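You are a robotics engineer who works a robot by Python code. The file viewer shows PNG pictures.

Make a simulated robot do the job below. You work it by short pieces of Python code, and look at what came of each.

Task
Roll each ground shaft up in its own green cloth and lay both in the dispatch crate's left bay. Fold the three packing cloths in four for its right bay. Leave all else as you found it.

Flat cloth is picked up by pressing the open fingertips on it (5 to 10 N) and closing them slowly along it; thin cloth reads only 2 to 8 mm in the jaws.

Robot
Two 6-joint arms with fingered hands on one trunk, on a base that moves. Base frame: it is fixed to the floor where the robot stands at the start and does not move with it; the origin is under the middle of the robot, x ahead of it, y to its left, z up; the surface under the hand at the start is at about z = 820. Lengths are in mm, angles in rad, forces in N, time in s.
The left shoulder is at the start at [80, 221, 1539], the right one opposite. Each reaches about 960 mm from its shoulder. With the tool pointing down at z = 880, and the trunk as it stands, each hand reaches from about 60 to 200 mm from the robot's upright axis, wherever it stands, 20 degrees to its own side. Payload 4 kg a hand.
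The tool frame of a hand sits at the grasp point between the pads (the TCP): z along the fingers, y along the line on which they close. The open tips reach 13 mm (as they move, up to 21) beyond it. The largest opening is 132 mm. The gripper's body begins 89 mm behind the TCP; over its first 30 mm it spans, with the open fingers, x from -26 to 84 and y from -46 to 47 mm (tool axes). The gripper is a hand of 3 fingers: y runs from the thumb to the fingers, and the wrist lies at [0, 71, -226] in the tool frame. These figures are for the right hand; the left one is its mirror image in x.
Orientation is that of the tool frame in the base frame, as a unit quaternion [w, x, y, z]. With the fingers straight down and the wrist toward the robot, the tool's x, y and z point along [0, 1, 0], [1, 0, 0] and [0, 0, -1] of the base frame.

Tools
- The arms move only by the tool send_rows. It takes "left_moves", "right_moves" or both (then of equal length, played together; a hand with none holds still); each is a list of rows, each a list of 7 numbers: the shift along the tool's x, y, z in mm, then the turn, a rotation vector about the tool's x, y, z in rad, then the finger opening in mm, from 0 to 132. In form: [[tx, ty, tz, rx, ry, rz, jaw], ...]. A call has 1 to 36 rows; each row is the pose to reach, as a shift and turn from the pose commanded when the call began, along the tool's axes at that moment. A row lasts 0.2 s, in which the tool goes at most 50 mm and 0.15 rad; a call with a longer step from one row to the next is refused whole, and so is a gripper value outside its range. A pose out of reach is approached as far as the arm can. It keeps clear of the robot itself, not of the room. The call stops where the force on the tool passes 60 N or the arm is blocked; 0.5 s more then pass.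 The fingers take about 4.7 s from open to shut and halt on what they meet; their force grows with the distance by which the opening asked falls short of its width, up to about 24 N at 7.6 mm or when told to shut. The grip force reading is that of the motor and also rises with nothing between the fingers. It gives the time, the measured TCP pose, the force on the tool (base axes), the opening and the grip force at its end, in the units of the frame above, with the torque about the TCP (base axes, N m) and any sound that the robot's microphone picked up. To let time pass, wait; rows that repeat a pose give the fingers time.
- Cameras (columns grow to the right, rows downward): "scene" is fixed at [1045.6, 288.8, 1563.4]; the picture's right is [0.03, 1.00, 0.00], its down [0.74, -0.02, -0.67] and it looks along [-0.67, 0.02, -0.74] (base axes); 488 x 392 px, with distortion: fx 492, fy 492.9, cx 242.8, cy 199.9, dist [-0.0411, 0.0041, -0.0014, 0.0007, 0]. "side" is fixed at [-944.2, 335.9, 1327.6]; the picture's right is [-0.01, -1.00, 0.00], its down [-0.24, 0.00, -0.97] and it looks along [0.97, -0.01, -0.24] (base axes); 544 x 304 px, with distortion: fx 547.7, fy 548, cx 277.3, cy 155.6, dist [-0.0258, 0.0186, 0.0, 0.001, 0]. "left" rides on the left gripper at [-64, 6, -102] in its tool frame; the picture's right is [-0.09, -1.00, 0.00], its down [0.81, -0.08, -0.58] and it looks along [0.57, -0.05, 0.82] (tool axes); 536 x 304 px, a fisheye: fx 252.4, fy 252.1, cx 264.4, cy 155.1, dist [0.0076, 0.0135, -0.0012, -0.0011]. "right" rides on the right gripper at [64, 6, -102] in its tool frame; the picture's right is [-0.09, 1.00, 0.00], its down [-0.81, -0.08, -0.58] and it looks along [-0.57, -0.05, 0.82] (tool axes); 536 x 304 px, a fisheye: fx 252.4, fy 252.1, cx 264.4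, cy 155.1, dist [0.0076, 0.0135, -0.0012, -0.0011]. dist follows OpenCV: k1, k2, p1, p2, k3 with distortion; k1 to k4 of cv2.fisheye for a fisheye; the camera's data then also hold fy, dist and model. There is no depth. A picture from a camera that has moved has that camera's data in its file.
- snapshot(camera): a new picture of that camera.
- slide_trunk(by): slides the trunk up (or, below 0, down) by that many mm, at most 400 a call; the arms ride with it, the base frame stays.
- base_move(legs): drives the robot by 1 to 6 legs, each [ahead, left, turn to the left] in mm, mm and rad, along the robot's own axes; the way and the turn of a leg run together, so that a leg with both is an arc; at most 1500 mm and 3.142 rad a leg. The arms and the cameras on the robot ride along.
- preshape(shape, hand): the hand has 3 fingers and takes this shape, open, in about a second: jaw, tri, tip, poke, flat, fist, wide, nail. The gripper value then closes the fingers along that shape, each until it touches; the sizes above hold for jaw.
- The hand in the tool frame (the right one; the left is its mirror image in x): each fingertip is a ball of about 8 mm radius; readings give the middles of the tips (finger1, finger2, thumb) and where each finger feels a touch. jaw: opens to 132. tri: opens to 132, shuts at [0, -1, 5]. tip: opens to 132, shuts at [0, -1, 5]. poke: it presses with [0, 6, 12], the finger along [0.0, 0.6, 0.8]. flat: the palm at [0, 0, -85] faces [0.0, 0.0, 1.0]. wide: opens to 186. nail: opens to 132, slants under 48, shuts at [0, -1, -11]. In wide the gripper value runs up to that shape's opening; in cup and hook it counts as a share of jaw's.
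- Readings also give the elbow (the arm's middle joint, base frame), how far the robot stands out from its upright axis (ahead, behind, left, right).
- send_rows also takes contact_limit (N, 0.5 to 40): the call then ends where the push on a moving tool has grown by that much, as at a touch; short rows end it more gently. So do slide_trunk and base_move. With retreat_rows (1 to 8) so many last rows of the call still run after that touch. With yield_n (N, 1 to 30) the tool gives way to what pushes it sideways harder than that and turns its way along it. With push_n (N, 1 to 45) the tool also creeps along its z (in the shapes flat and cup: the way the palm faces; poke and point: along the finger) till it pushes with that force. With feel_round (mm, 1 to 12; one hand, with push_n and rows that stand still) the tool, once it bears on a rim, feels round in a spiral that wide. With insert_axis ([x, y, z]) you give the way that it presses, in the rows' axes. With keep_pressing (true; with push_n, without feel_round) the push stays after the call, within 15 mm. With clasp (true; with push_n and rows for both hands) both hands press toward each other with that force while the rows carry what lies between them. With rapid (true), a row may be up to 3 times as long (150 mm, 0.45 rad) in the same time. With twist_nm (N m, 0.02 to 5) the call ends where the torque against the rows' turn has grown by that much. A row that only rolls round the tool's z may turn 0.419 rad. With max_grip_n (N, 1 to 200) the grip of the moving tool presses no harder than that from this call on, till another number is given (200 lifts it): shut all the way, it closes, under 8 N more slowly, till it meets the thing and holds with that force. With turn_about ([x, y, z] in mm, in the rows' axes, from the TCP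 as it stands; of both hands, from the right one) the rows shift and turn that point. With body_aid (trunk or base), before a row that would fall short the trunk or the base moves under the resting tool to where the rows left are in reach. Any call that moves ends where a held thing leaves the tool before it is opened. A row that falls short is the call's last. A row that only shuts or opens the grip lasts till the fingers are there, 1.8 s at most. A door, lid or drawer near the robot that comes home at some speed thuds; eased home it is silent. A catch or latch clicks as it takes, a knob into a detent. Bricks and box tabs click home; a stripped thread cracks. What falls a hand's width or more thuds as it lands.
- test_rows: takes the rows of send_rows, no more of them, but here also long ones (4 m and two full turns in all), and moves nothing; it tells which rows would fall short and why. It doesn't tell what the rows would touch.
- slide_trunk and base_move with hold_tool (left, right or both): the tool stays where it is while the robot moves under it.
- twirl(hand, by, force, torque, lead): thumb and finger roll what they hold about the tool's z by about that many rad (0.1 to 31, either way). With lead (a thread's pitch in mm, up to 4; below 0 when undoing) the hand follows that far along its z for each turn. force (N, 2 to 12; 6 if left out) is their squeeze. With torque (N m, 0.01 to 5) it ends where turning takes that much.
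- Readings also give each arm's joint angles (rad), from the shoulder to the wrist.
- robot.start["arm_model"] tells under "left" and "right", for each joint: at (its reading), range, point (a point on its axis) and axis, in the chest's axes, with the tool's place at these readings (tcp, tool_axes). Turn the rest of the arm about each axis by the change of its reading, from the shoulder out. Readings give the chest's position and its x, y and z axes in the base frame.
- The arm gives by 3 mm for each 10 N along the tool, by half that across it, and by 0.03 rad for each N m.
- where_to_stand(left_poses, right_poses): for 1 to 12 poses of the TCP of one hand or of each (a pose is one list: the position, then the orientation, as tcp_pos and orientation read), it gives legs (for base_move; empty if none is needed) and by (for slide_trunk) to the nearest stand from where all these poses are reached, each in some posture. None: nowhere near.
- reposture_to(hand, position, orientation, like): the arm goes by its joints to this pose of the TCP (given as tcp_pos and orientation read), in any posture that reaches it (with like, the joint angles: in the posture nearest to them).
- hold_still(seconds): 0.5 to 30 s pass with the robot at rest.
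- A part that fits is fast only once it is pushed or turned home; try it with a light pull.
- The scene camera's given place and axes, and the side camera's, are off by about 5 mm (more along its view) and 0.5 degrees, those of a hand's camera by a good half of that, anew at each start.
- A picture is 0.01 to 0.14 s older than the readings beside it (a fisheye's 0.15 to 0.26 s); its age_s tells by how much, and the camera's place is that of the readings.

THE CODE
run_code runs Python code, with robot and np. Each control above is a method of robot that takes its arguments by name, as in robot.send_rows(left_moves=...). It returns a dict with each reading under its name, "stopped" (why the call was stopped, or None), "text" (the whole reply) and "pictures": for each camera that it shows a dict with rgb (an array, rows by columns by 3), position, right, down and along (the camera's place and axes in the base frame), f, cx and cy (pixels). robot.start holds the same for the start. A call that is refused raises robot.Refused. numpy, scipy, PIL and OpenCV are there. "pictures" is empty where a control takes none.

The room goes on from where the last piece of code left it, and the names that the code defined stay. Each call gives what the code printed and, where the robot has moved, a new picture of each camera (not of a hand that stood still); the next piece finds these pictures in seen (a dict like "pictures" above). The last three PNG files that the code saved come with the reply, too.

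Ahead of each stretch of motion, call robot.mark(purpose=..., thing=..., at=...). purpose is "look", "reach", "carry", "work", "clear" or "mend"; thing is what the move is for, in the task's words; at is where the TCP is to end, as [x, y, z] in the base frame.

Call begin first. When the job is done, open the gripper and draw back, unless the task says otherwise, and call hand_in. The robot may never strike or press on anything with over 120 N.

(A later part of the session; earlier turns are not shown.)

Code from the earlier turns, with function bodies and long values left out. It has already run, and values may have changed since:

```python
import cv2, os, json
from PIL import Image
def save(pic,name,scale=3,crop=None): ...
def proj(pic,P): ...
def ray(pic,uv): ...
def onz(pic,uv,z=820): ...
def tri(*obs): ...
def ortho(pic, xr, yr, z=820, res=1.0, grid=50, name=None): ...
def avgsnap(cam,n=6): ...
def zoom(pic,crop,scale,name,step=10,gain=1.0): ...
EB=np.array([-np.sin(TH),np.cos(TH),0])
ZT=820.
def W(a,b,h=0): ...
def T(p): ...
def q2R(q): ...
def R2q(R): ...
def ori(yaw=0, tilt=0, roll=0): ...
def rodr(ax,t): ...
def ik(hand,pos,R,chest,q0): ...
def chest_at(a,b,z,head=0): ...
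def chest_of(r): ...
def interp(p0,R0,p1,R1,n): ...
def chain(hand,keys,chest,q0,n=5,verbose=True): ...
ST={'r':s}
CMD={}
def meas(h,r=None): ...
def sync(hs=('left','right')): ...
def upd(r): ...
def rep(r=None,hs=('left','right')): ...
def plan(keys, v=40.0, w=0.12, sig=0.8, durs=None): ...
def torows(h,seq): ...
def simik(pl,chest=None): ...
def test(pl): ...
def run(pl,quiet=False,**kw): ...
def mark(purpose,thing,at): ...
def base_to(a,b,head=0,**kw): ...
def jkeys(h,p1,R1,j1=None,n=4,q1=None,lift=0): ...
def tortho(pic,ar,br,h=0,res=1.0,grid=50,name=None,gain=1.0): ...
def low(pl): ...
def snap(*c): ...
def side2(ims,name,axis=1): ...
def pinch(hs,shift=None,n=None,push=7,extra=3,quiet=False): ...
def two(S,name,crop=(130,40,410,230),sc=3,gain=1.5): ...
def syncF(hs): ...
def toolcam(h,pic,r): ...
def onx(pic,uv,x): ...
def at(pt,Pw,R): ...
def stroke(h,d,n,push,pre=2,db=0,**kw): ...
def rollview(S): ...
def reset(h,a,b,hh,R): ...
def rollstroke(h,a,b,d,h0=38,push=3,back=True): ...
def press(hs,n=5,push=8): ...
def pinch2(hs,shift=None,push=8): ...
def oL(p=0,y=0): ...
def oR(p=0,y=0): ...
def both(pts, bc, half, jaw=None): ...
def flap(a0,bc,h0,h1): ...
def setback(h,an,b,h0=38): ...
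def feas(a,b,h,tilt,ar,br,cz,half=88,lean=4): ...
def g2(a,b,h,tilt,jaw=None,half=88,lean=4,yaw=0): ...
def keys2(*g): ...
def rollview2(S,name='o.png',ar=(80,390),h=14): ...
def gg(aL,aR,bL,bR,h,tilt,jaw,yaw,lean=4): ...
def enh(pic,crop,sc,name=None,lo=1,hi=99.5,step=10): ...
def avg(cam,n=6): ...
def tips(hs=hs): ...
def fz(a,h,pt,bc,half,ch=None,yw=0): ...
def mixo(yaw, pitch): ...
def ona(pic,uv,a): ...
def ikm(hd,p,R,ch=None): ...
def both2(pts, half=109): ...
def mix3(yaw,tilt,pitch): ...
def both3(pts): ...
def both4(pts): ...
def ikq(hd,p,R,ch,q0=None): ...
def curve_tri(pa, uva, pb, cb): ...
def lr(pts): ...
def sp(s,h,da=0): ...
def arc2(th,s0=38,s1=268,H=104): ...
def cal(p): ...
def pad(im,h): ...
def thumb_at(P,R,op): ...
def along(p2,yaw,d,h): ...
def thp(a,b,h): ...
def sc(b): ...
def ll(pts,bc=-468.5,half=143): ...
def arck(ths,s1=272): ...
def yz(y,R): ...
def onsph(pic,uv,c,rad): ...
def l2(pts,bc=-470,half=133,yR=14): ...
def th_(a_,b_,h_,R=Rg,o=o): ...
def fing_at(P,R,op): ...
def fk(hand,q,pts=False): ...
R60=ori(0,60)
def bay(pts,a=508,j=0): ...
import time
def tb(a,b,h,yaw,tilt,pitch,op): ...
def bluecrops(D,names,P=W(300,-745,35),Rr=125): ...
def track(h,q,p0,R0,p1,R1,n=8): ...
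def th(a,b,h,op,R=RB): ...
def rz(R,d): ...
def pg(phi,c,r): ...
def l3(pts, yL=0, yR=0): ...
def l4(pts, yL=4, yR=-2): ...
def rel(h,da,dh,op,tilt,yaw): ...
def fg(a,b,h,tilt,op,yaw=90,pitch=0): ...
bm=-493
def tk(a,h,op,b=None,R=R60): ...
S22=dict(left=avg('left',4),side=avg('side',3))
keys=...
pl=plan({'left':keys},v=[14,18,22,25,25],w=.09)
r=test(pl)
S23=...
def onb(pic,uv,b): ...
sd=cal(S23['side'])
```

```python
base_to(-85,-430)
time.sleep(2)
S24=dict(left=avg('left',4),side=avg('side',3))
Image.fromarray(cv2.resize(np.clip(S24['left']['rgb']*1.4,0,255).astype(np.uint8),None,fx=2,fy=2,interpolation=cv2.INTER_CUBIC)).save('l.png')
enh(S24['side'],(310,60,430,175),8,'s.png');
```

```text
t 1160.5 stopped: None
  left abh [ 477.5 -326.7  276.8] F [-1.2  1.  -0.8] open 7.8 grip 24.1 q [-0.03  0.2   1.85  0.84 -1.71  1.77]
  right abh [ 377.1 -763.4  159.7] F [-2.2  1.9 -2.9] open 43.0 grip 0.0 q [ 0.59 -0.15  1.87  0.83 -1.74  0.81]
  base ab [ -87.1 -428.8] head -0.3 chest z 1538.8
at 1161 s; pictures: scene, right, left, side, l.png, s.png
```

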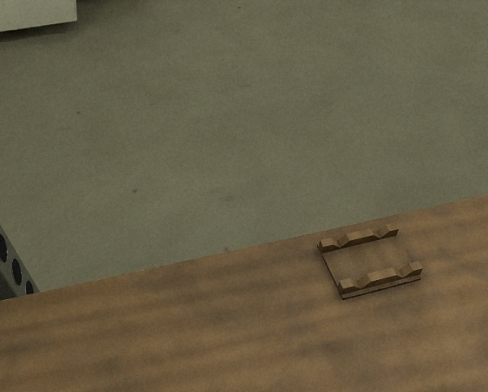

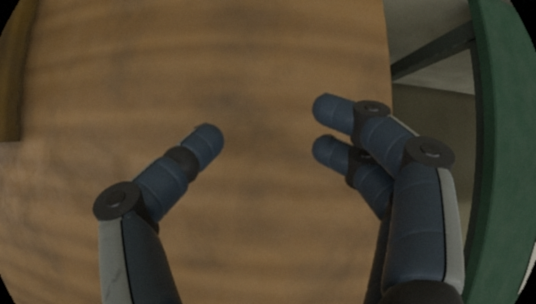

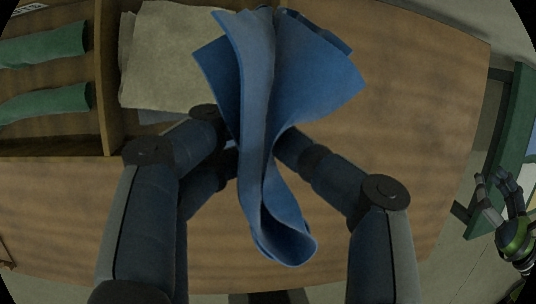

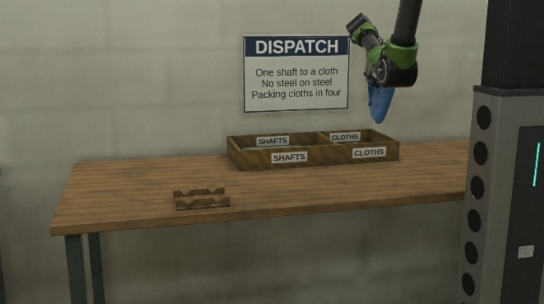

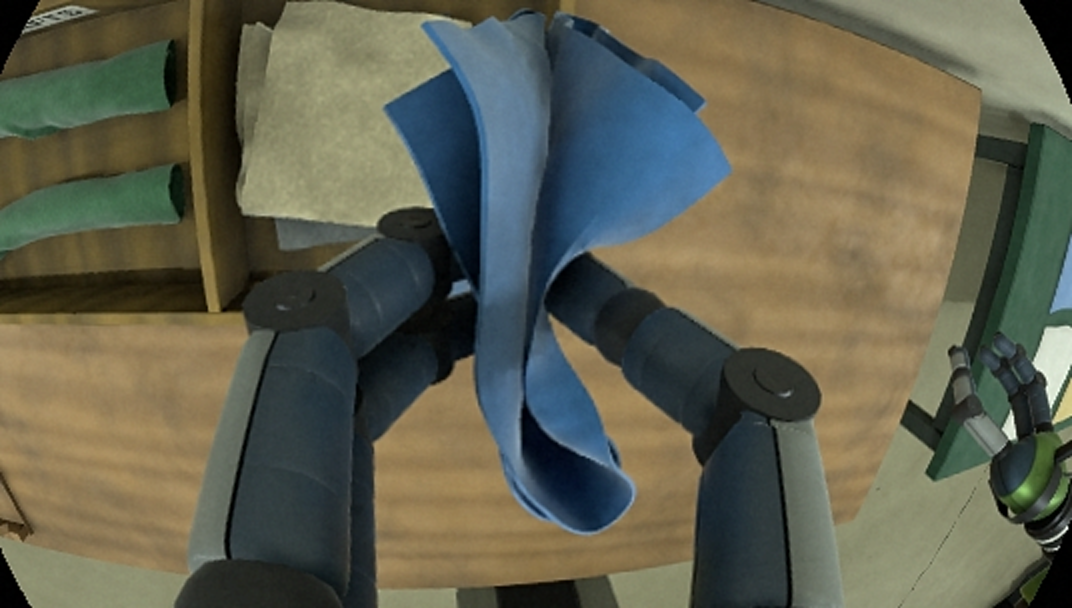

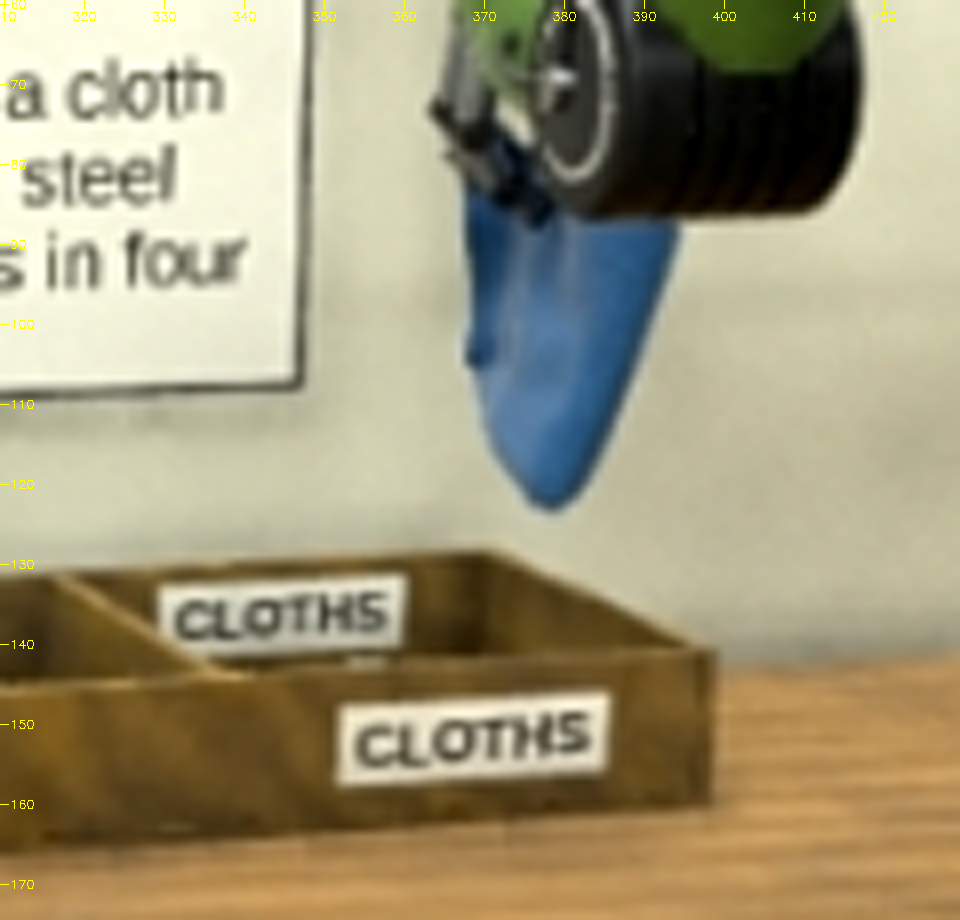

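```python
def bay2(pts,j=0): return [(W(p[0],p[1],p[2]),mix3(p[5] if len(p)>5 else 90,p[3],p[4]),j) for p in pts]
pl=plan({'left':bay2([(478,-322,250,-14,10),(480,-318,196,-22,0)])},v=[14,12],w=.07)
simik(pl);r=test(pl)
if 'short' not in r['text']:
    run(pl)
    time.sleep(2)
    S24=dict(left=avg('left',4),side=avg('side',3))
    Image.fromarray(cv2.resize(np.clip(S24['left']['rgb']*1.5,0,255).astype(np.uint8),None,fx=2,fy=2,interpolation=cv2.INTER_CUBIC)).save('l.png')
    enh(S24['side'],(310,60,430,175),8,'s.png');
```

```text
ik left rows 9 worst 0.0 at 6 margin 0.3 dq 0.07 [ 0.09  0.3   1.39  1.09 -1.71  1.64]
every row is in reach
left fingertips at the last pose, as now bent (base frame): [[1096.0, -59.0, 1007.0], [1073.0, -65.0, 1007.0], [1088.0, -77.0, 1016.0]]
t 1164.2 stopped: None
  left abh [ 482.9 -318.   194.6] F [-1.5  1.7 -0.6] open 7.8 grip 23.9 q [ 0.09  0.29  1.41  1.09 -1.71  1.65]
  | left joints allow a turn about the tool's z of: [0.524, -1.222]
at 1164 s; pictures: scene, left, side, l.png, s.png
```

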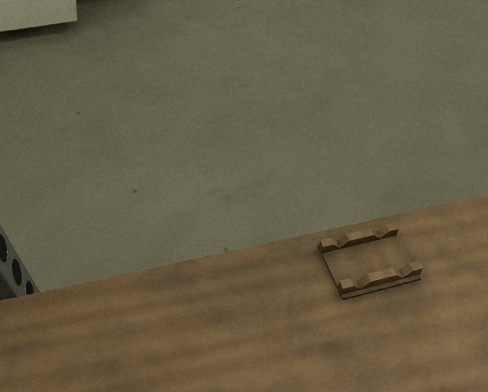

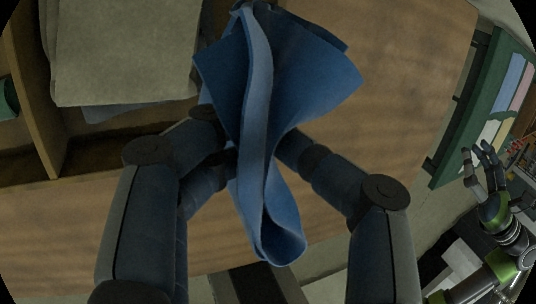

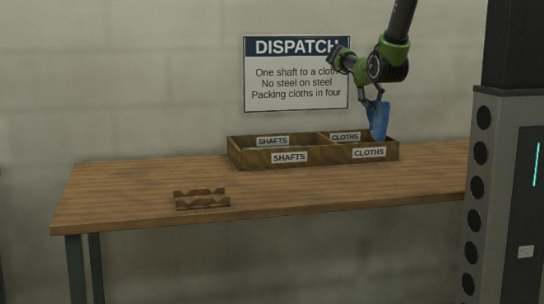

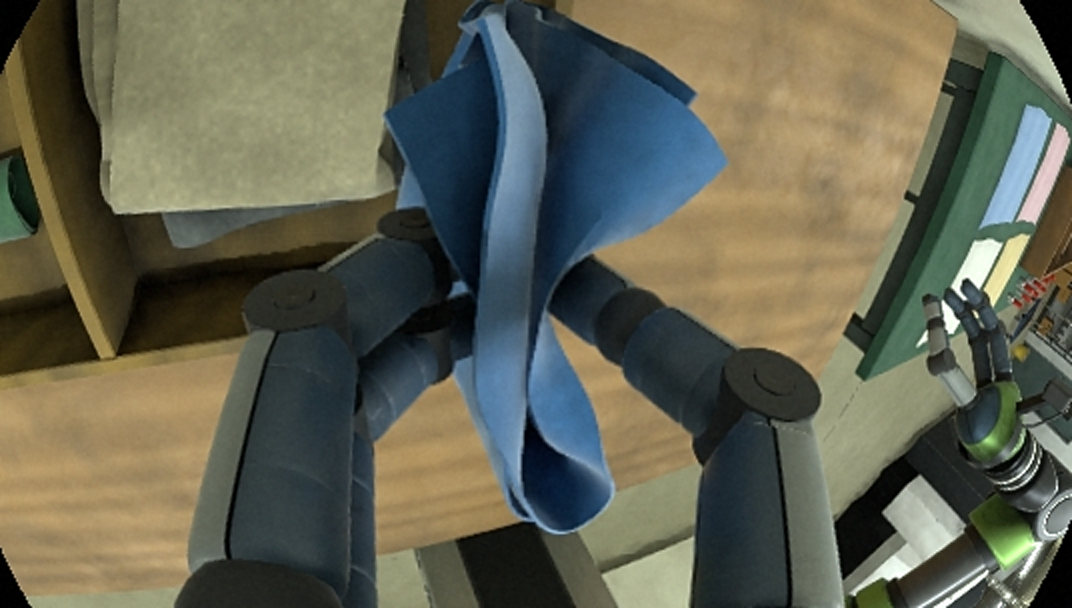

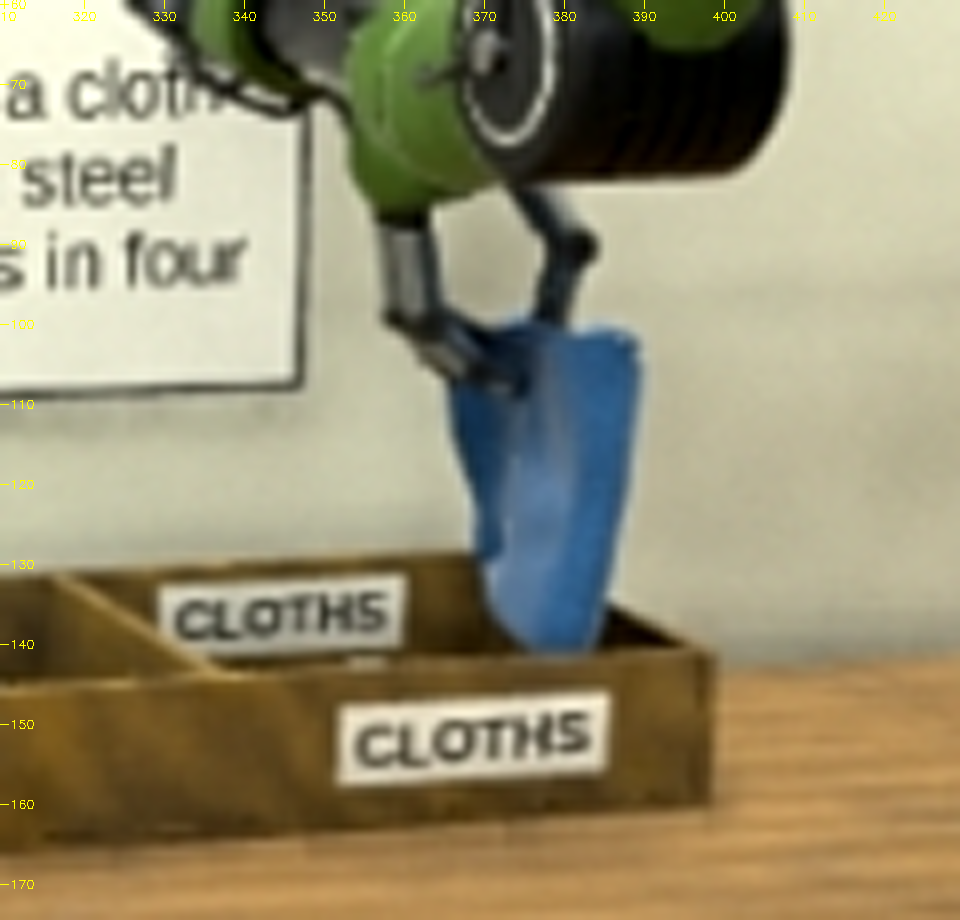

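```python
pl=plan({'left':bay2([(484,-321,176,-24,0),(498,-305,156,-24,0),(512,-278,134,-18,0),(520,-250,110,-10,0)])},v=[9,10,11,11],w=.07,sig=.6)
simik(pl);r=test(pl)
if 'short' not in r['text']:
    run(pl)
    time.sleep(1.5)
    S25=dict(left=avg('left',4),side=avg('side',3))
    Image.fromarray(cv2.resize(np.clip(S25['left']['rgb']*1.6,0,255).astype(np.uint8),None,fx=2,fy=2,interpolation=cv2.INTER_CUBIC)).save('l.png')
    enh(S25['side'],(310,80,420,175),8,'s.png')
    tortho(S25['left'],(370,650),(-400,-120),h=35,res=.4,name='o.png',gain=1.7)
```

```text
ik left rows 14 worst 0.0 at 0 margin 0.3 dq 0.05 [ 0.13  0.45  1.01  0.86 -1.59  1.4 ]
every row is in reach
left fingertips at the last pose, as now bent (base frame): [[1119.0, 17.0, 922.0], [1096.0, 12.0, 922.0], [1111.0, -2.0, 928.0]]
t 1167.6 stopped: None
  left abh [ 522.6 -250.5  107.9] F [-1.8  0.4 -1. ] open 7.8 grip 24.3 q [ 0.13  0.44  1.02  0.86 -1.6   1.4 ]
  | left joints allow a turn about the tool's z of: [4.538, -1.396]
at 1168 s; pictures: scene, left, side, l.png, s.png, o.png
```

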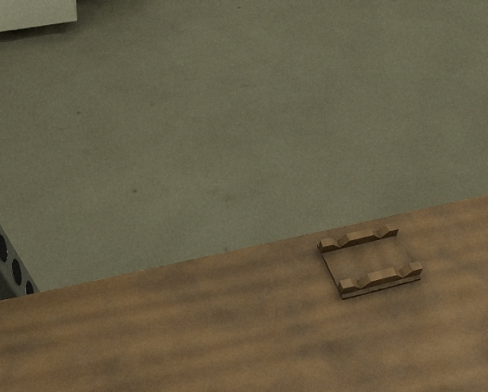

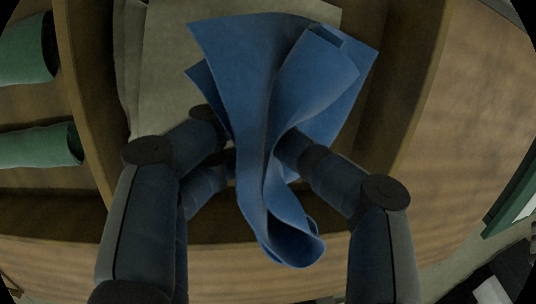

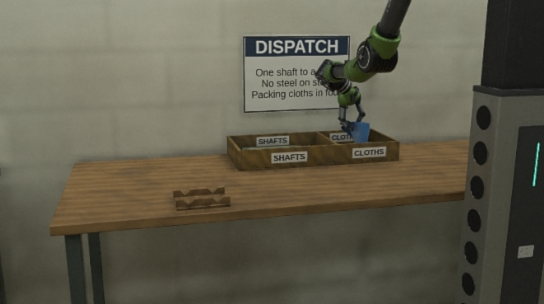

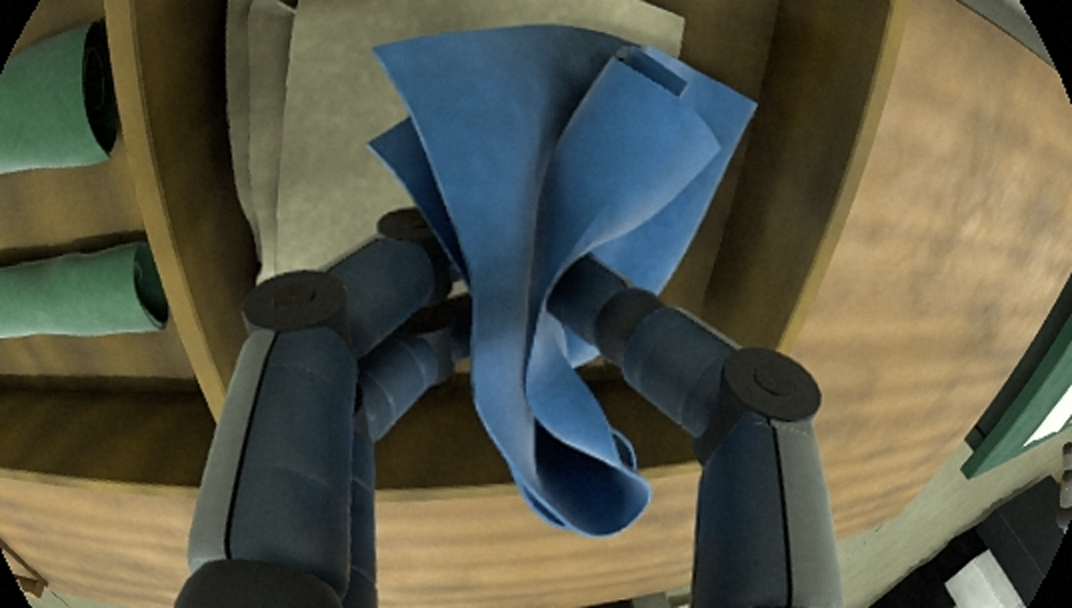

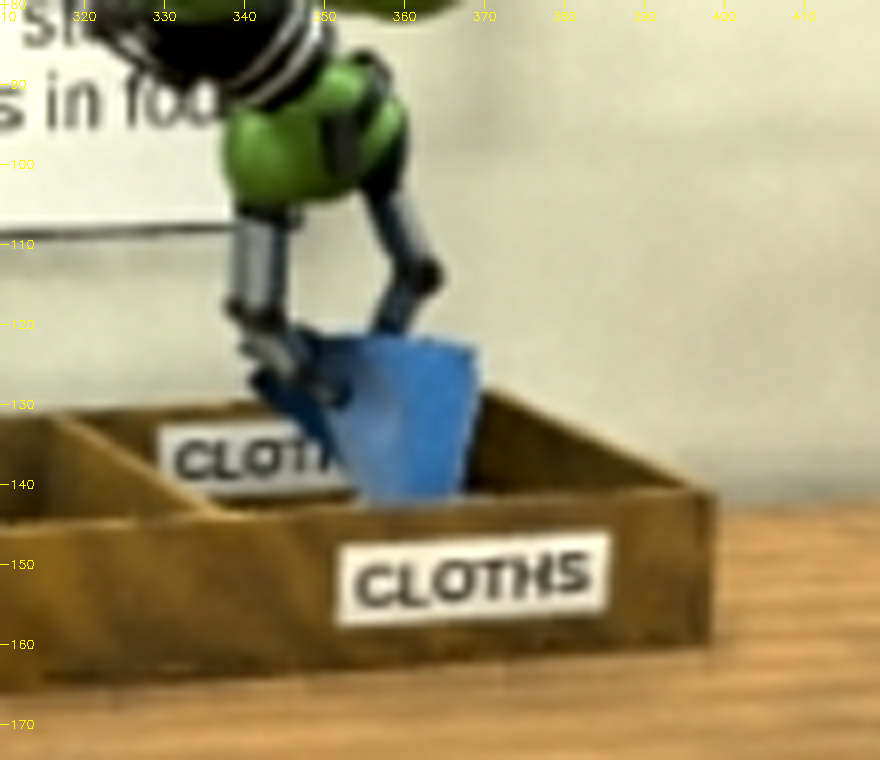

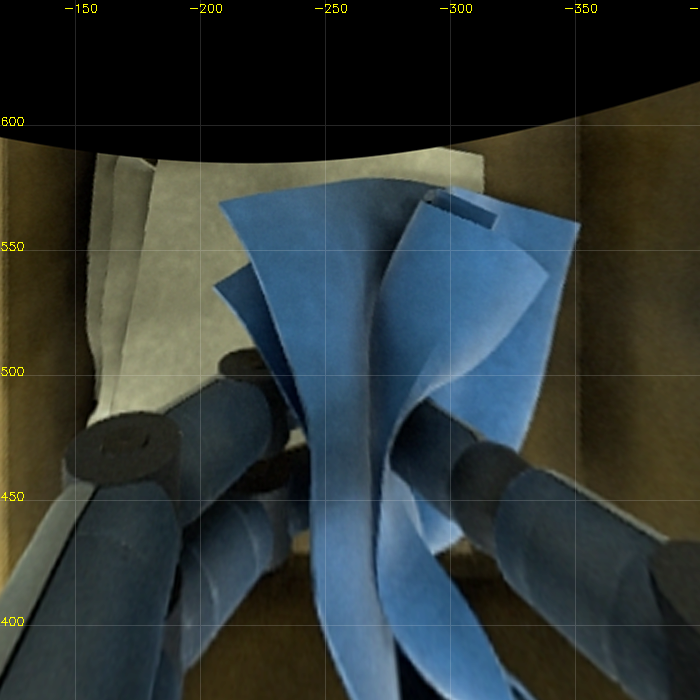

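```python
pl=plan({'left':bay2([(523,-230,88,-14,0,96),(524,-216,67,-16,0,98)])},v=[9,8],w=.07,sig=.6)
simik(pl)
p,R,_=pl['left'][-1]
print([T(p+R@np.array(x)).round(0) for x in [(12,52,-42),(-12,52,-42),(12,36,-18),(0,50,-89)]])
run(pl,contact_limit=8)
time.sleep(1.5)
S25=dict(left=avg('left',4),side=avg('side',3))
Image.fromarray(cv2.resize(np.clip(S25['left']['rgb']*1.6,0,255).astype(np.uint8),None,fx=2,fy=2,interpolation=cv2.INTER_CUBIC)).save('l.png')
enh(S25['side'],(310,80,420,175),8,'s.png')
tortho(S25['left'],(370,650),(-400,-120),h=40,res=.4,name='o.png',gain=1.7);
```

```text
ik left rows 9 worst 0.0 at 6 margin 0.42 dq 0.04 [ 0.24  0.51  0.74  0.98 -1.47  1.25]
[array([ 504., -157.,   93.]), array([ 527., -153.,   93.]), array([ 507., -178.,   74.]), array([ 514., -144.,  139.])]
t 1170.8 stopped: None
  left abh [ 527.1 -216.3   64.9] F [-2.   0.7 -1.1] open 7.8 grip 24.0 q [ 0.24  0.5   0.74  0.98 -1.47  1.25]
  | left joints allow a turn about the tool's z of: [0.524, -1.396]
at 1171 s; pictures: scene, left, side, l.png, s.png, o.png
```

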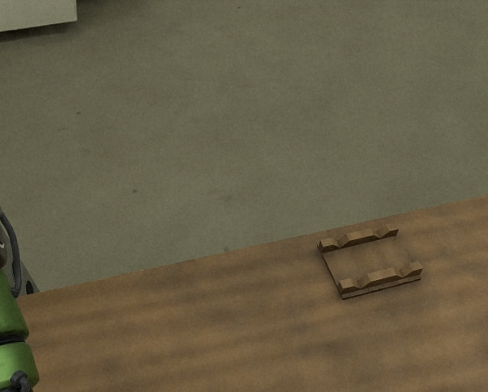

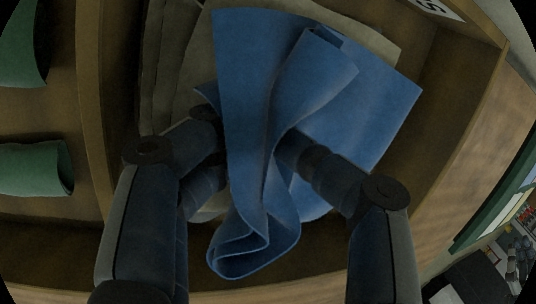

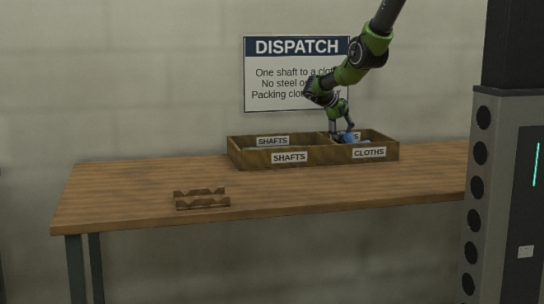

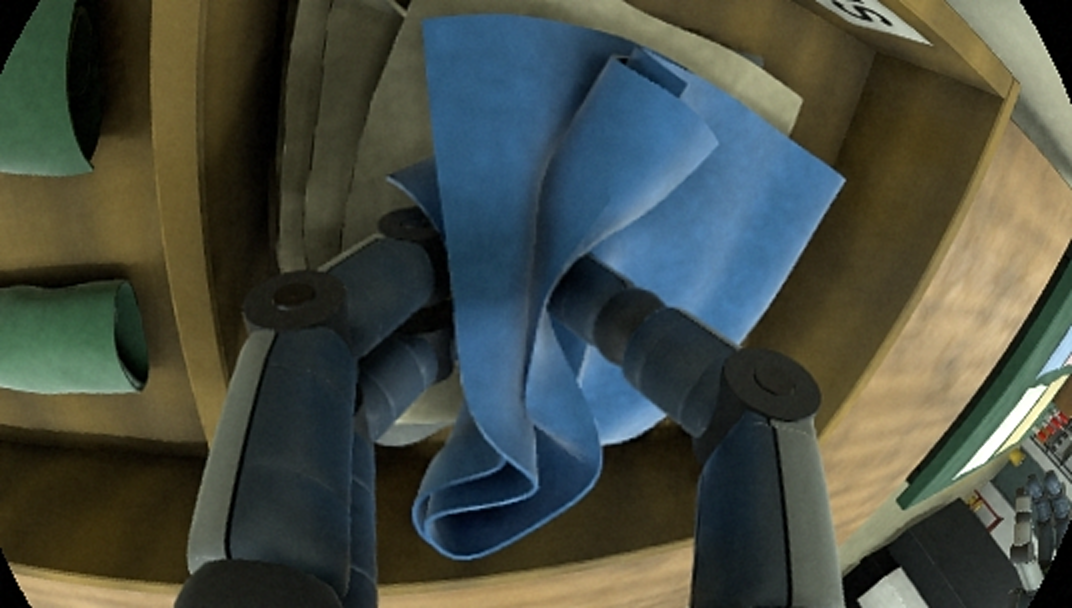

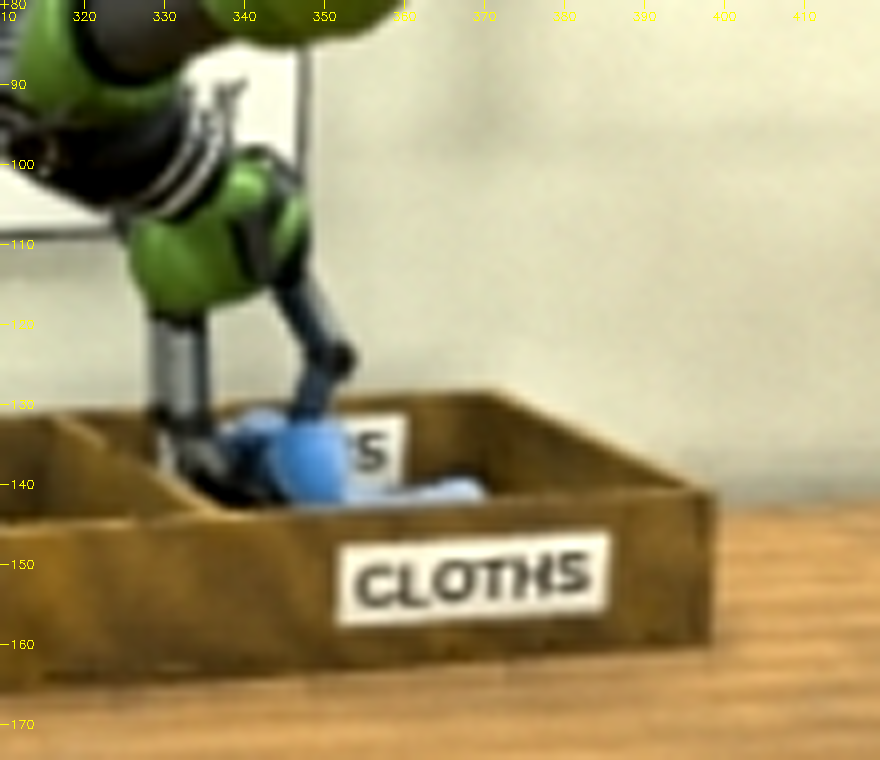

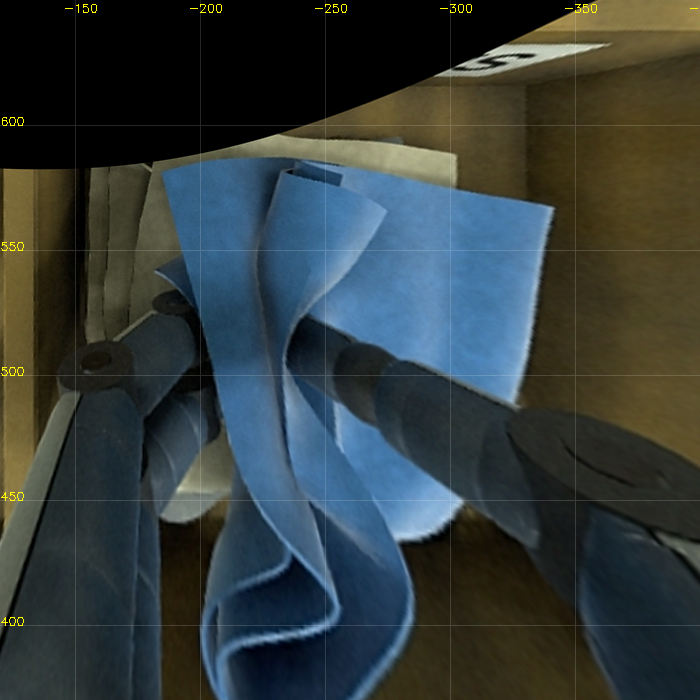

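```python
mark('work','blue packing cloth (lay its edge flat)',W(530,-180,80))
def tb(a,b,h,yaw,tilt,pitch,op):
    R=mix3(yaw,tilt,pitch);return (thumb_at(W(a,b,h),R,op),R,op)
keys=[tb(526,-229,66,98,-2,1,18),tb(526,-229,65,98,16,3,32),tb(526,-226,64,98,34,5,42),tb(527,-204,62,98,38,6,42)]
pl=plan({'left':keys},v=[6,7,7,7],w=.08,sig=.6)
for p,R,j in pl['left'][::2]: print(round(j),[T(p+R@np.array(x)).round(0)[1:] for x in [(0,-max(j,8)/2-8.5,4),(0,max(j,8)/2+16.5,4.8),(0,52+j*.2,-42)]])
simik(pl)
run(pl,contact_limit=8)
time.sleep(1.5)
S26=dict(left=avg('left',5),side=avg('side',3))
enh(S26['left'],(100,0,536,304),2.5,'l.png',step=20)
tortho(S26['left'],(370,650),(-400,-120),h=48,res=.4,name='o.png',gain=1.7);
```

```text
1 [array([-229.,   66.]), array([-197.,   57.]), array([-155.,   94.])]
12 [array([-228.,   65.]), array([-192.,   59.]), array([-155.,  102.])]
21 [array([-229.,   64.]), array([-184.,   65.]), array([-156.,  112.])]
28 [array([-229.,   65.]), array([-178.,   74.]), array([-160.,  124.])]
34 [array([-229.,   65.]), array([-173.,   84.]), array([-165.,  136.])]
39 [array([-227.,   64.]), array([-171.,   94.]), array([-173.,  146.])]
42 [array([-219.,   63.]), array([-165.,  100.]), array([-173.,  152.])]
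42 [array([-206.,   62.]), array([-153.,  101.]), array([-163.,  152.])]
 ik left rows 16 worst 0.0 at 2 margin 0.54 dq 0.08 [-0.1   0.42  1.    0.02 -1.31  1.81]
t 1174.8 stopped: None
  left abh [ 524.7 -183.8   80.9] F [-1.  -0.4 -0.2] open 41.2 grip 0.0 q [-0.1   0.42  1.01  0.02 -1.31  1.82]
  | left joints allow a turn about the tool's z of: [0.873, -1.047]
at 1175 s; pictures: scene, left, side, l.png, o.png
```

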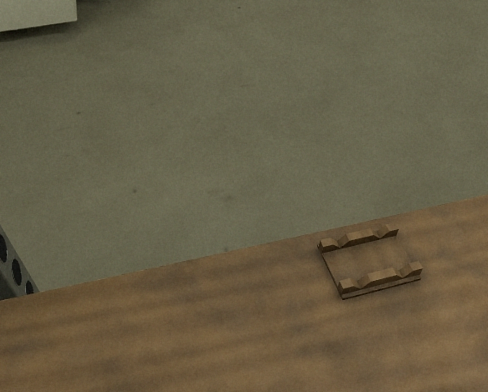

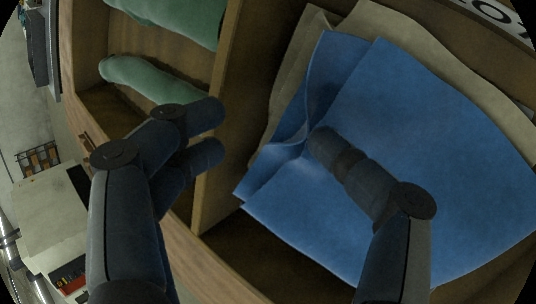

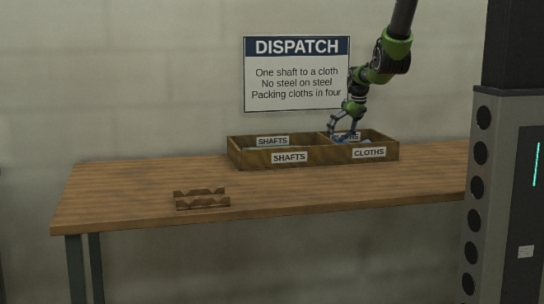

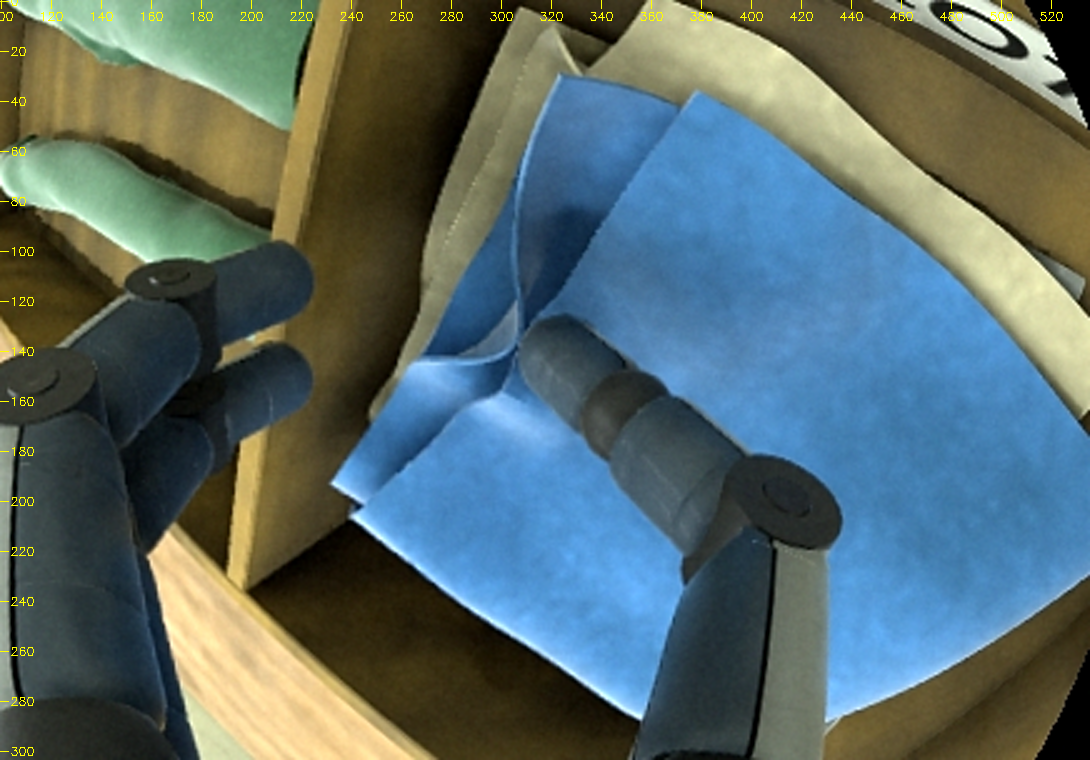

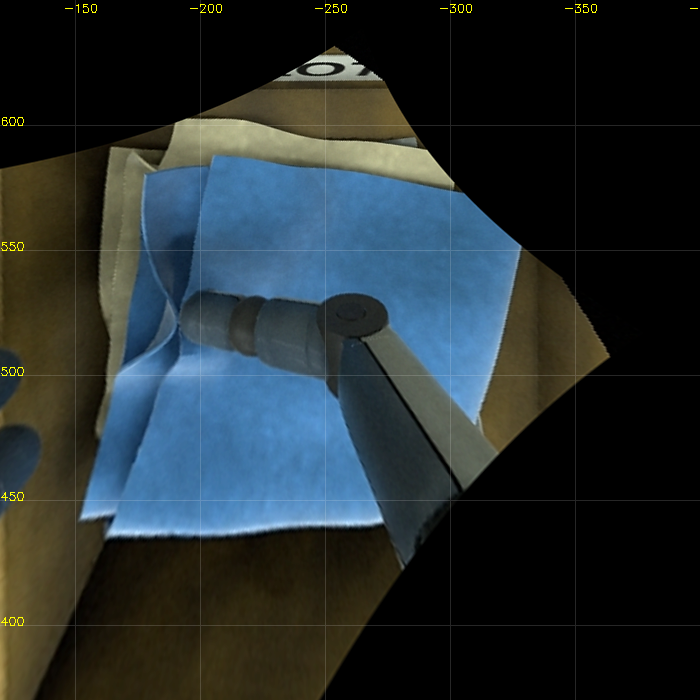

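```python
pl=plan({'left':[tb(525,-192,58,98,40,6,44),tb(524,-174,57,98,42,6,44)]},v=6,w=.08,sig=.5)
run(pl,contact_limit=6,quiet=True);print(ST['r']['stopped'])
mark('clear','blue packing cloth',W(515,-255,200))
p=T(CMD['left'][0])
pl=plan({'left':[(W(p[0],p[1]-2,p[2]+36),mix3(98,36,6),44),(W(515,-255,200),mix3(90,0,14),60)]},v=[14,28],w=.1);simik(pl)
run(pl)
time.sleep(1.5)
S27=dict(left=avg('left',6),side=avg('side',3))
enh(S27['left'],(0,0,440,240),2.5,'l.png',step=20)
tortho(S27['left'],(370,650),(-400,-120),h=48,res=.4,name='o.png',gain=1.5);enh(S27['side'],(215,100,420,185),5,'s.png');
```

```text
None
 ik left rows 12 worst 0.0 at 11 margin 0.38 dq 0.09 [ 0.06  0.24  1.59  0.71 -1.62  1.55]
t 1179.5 stopped: None
  left abh [ 518.2 -255.1  197.8] F [-1.8  0.4 -0.8] open 59.0 grip 0.1 q [ 0.06  0.24  1.6   0.7  -1.62  1.55]
  | left joints allow a turn about the tool's z of: [0.698, -1.396]
at 1180 s; pictures: scene, left, side, l.png, o.png, s.png
```

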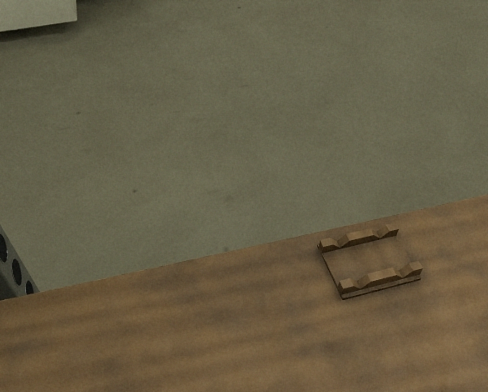

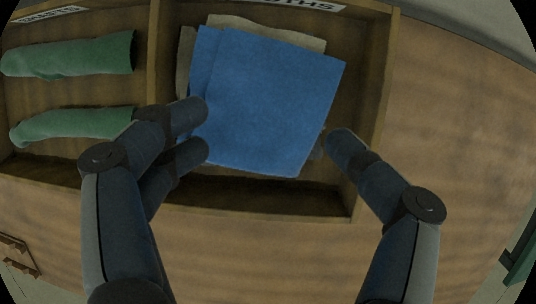

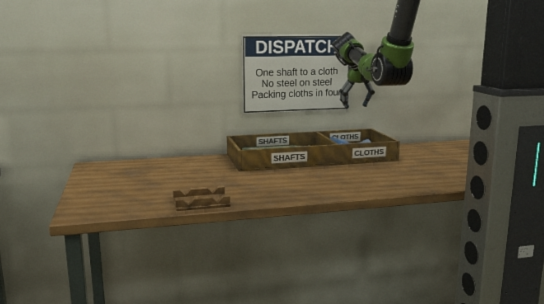

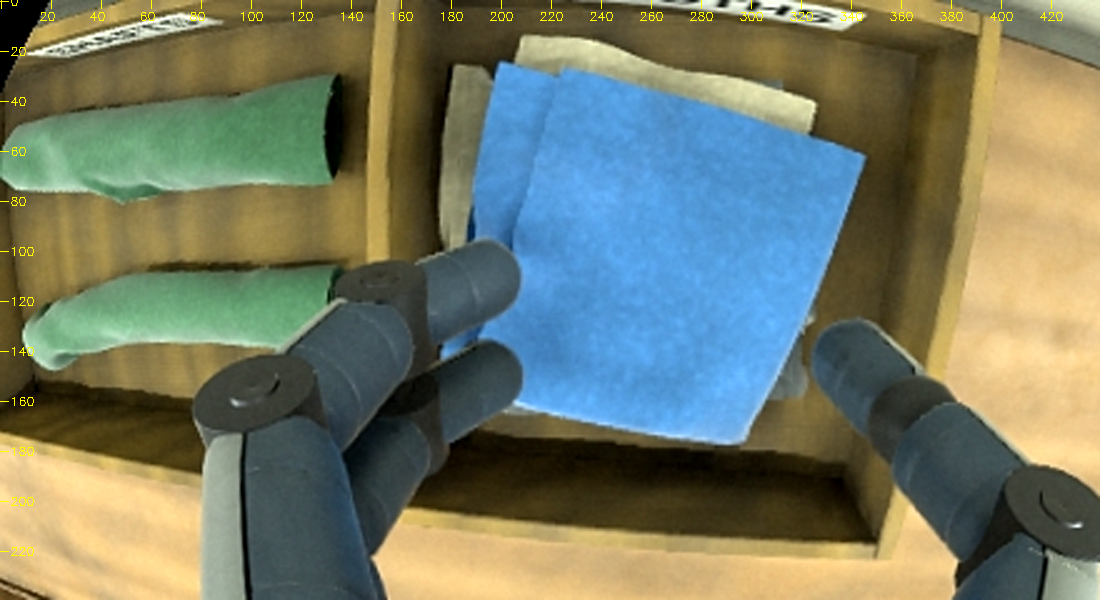

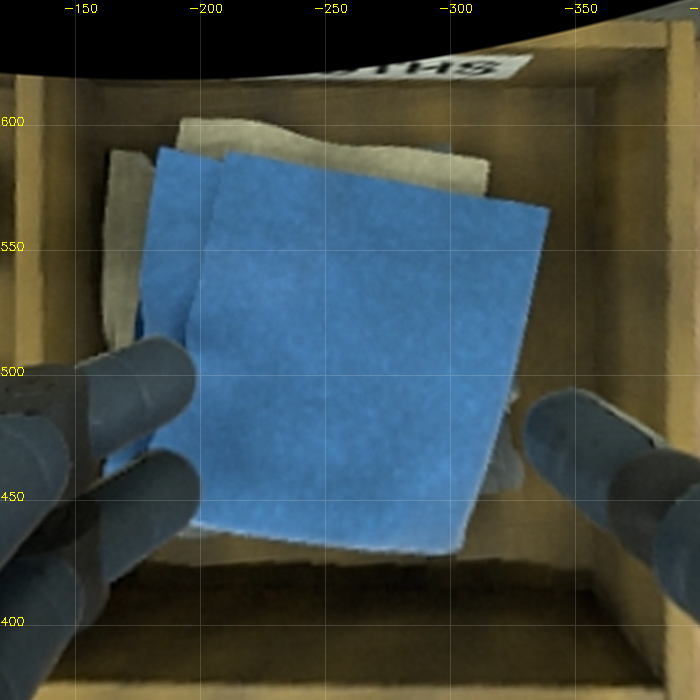

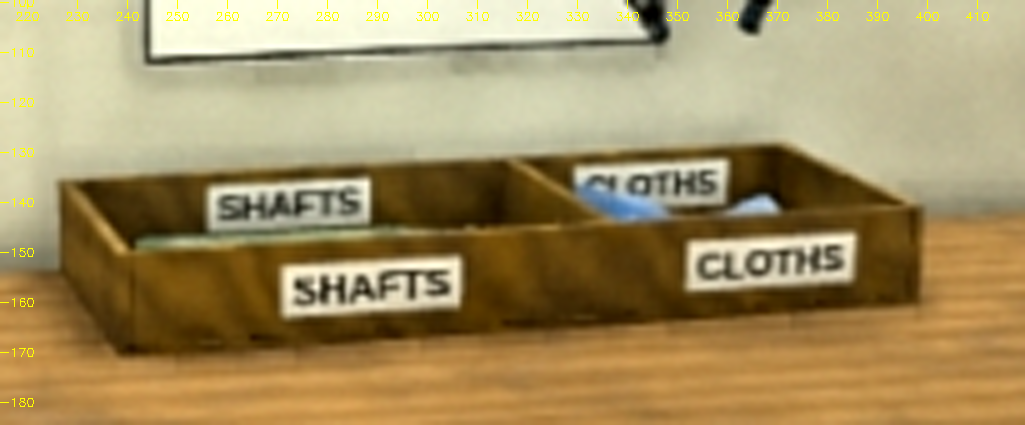

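```python
sd=cal(S27['side'])
for nm,u1,u2 in [('far-left low leaf',(324,29.5),(199.5,24.5)),('far-left top',(378,36.5),(225,27)),('near-left',(232,193),(176,143))]:
    p,e=tri((S26['left'],u1),(S27['left'],u2));print(nm,T(p).round(0),e,proj(sd,p).round(1))
p,e=tri((S25['left'],(422,90)),(S27['left'],(346,62)));print('far-right',T(p).round(0),e,proj(sd,p).round(1))
print(proj(sd,W(383,-380,80)).round(1),proj(sd,W(383,-141,80)).round(1),proj(sd,W(633,-141,80)).round(1))
enh(S27['side'],(310,120,400,155),12,'s.png',step=5);
enh(S27['left'],(0,0,170,170),6,'l.png',step=20);
```

```text
far-left low leaf [ 584. -197.   93.] [1.6, 1.6] [333.6 127.8]
far-left top [ 586. -213.   77.] [2.0, 2.0] [337.3 131.5]
near-left [ 468. -168.   70.] [1.2, 1.2] [337.  140.2]
far-right [ 567. -343.   39.] [0.2, 0.2] [369.5 140.4]
[400.  139.3] [338.4 142.9] [316.1 129.5]
at 1180 s; pictures: s.png, l.png
```

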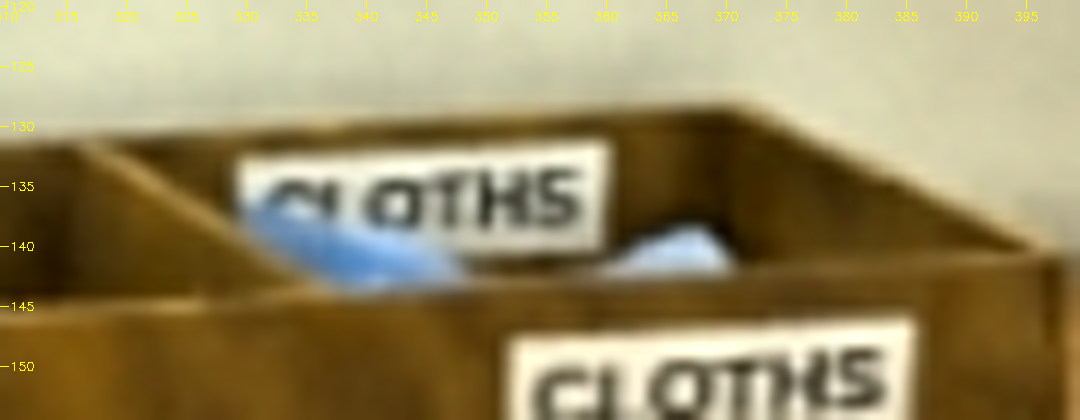

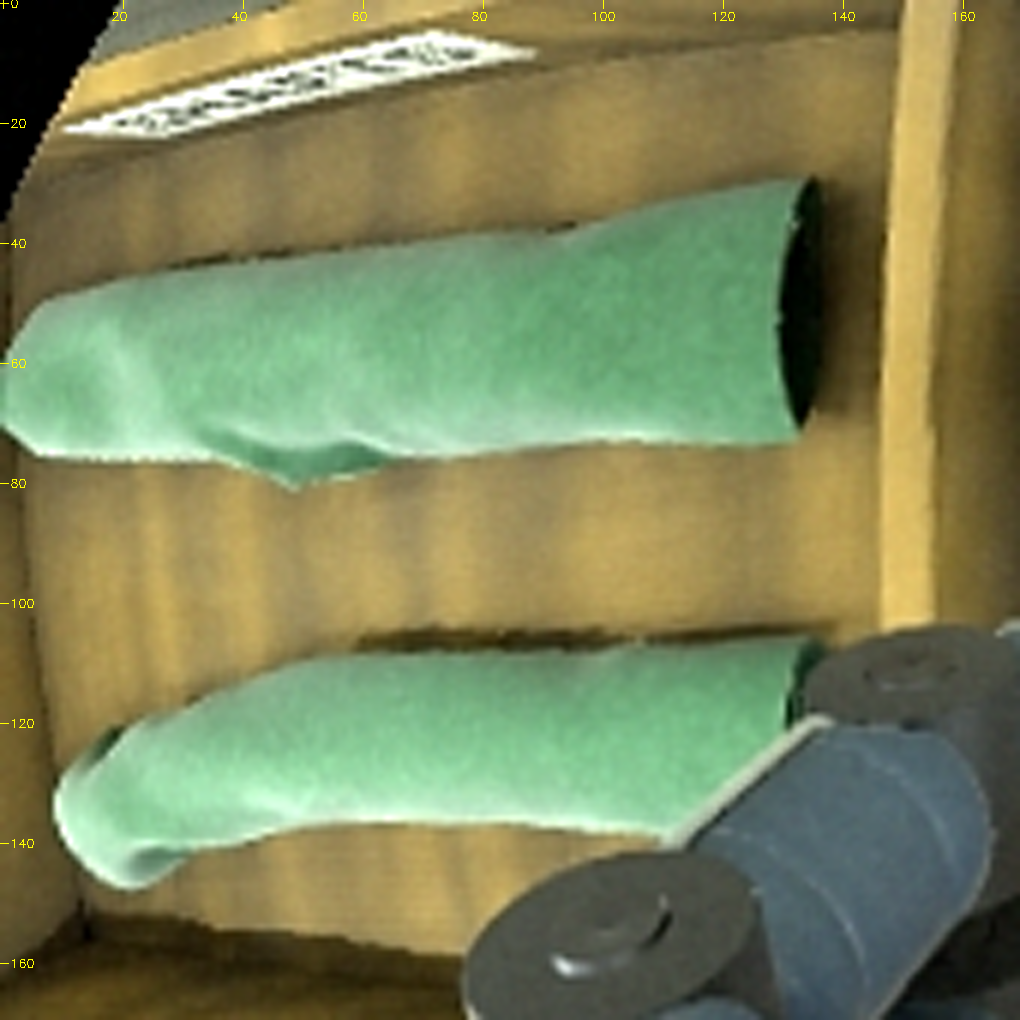

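```python
mark('clear','dispatch crate',W(150,-255,198))
base_to(-450,-429)
time.sleep(2)
SZ=dict(left=avg('left',5),right=avg('right',4),side=avg('side',5),scene=avg('scene',5))
st=robot.start['pictures']
side2([enh(st['side'],(150,100,544,230),2.6,step=40),enh(SZ['side'],(150,100,544,230),2.6,step=40)],'s.png',0)
side2([enh(st['scene'],(280,190,460,330),3,step=20),enh(SZ['scene'],(280,190,460,330),3,step=20)],'o.png')
Image.fromarray(cv2.resize(np.clip(SZ['left']['rgb']*1.3,0,255).astype(np.uint8),None,fx=2,fy=2,interpolation=cv2.INTER_CUBIC)).save('l.png')
```

```text
t 1182.4 stopped: None
  left abh [ 151.3 -252.8  198.9] F [-1.6 -0.1 -0.7] open 59.0 grip 0.1 q [ 0.05  0.24  1.6   0.7  -1.62  1.55]
  right abh [  16.2 -761.1  159.4] F [-2.4  1.8 -2.6] open 43.0 grip 0.0 q [ 0.59 -0.15  1.87  0.83 -1.74  0.81]
  base ab [-449.5 -428.3] head 0.0 chest z 1538.7
at 1182 s; pictures: scene, right, left, side, s.png, o.png, l.png
```

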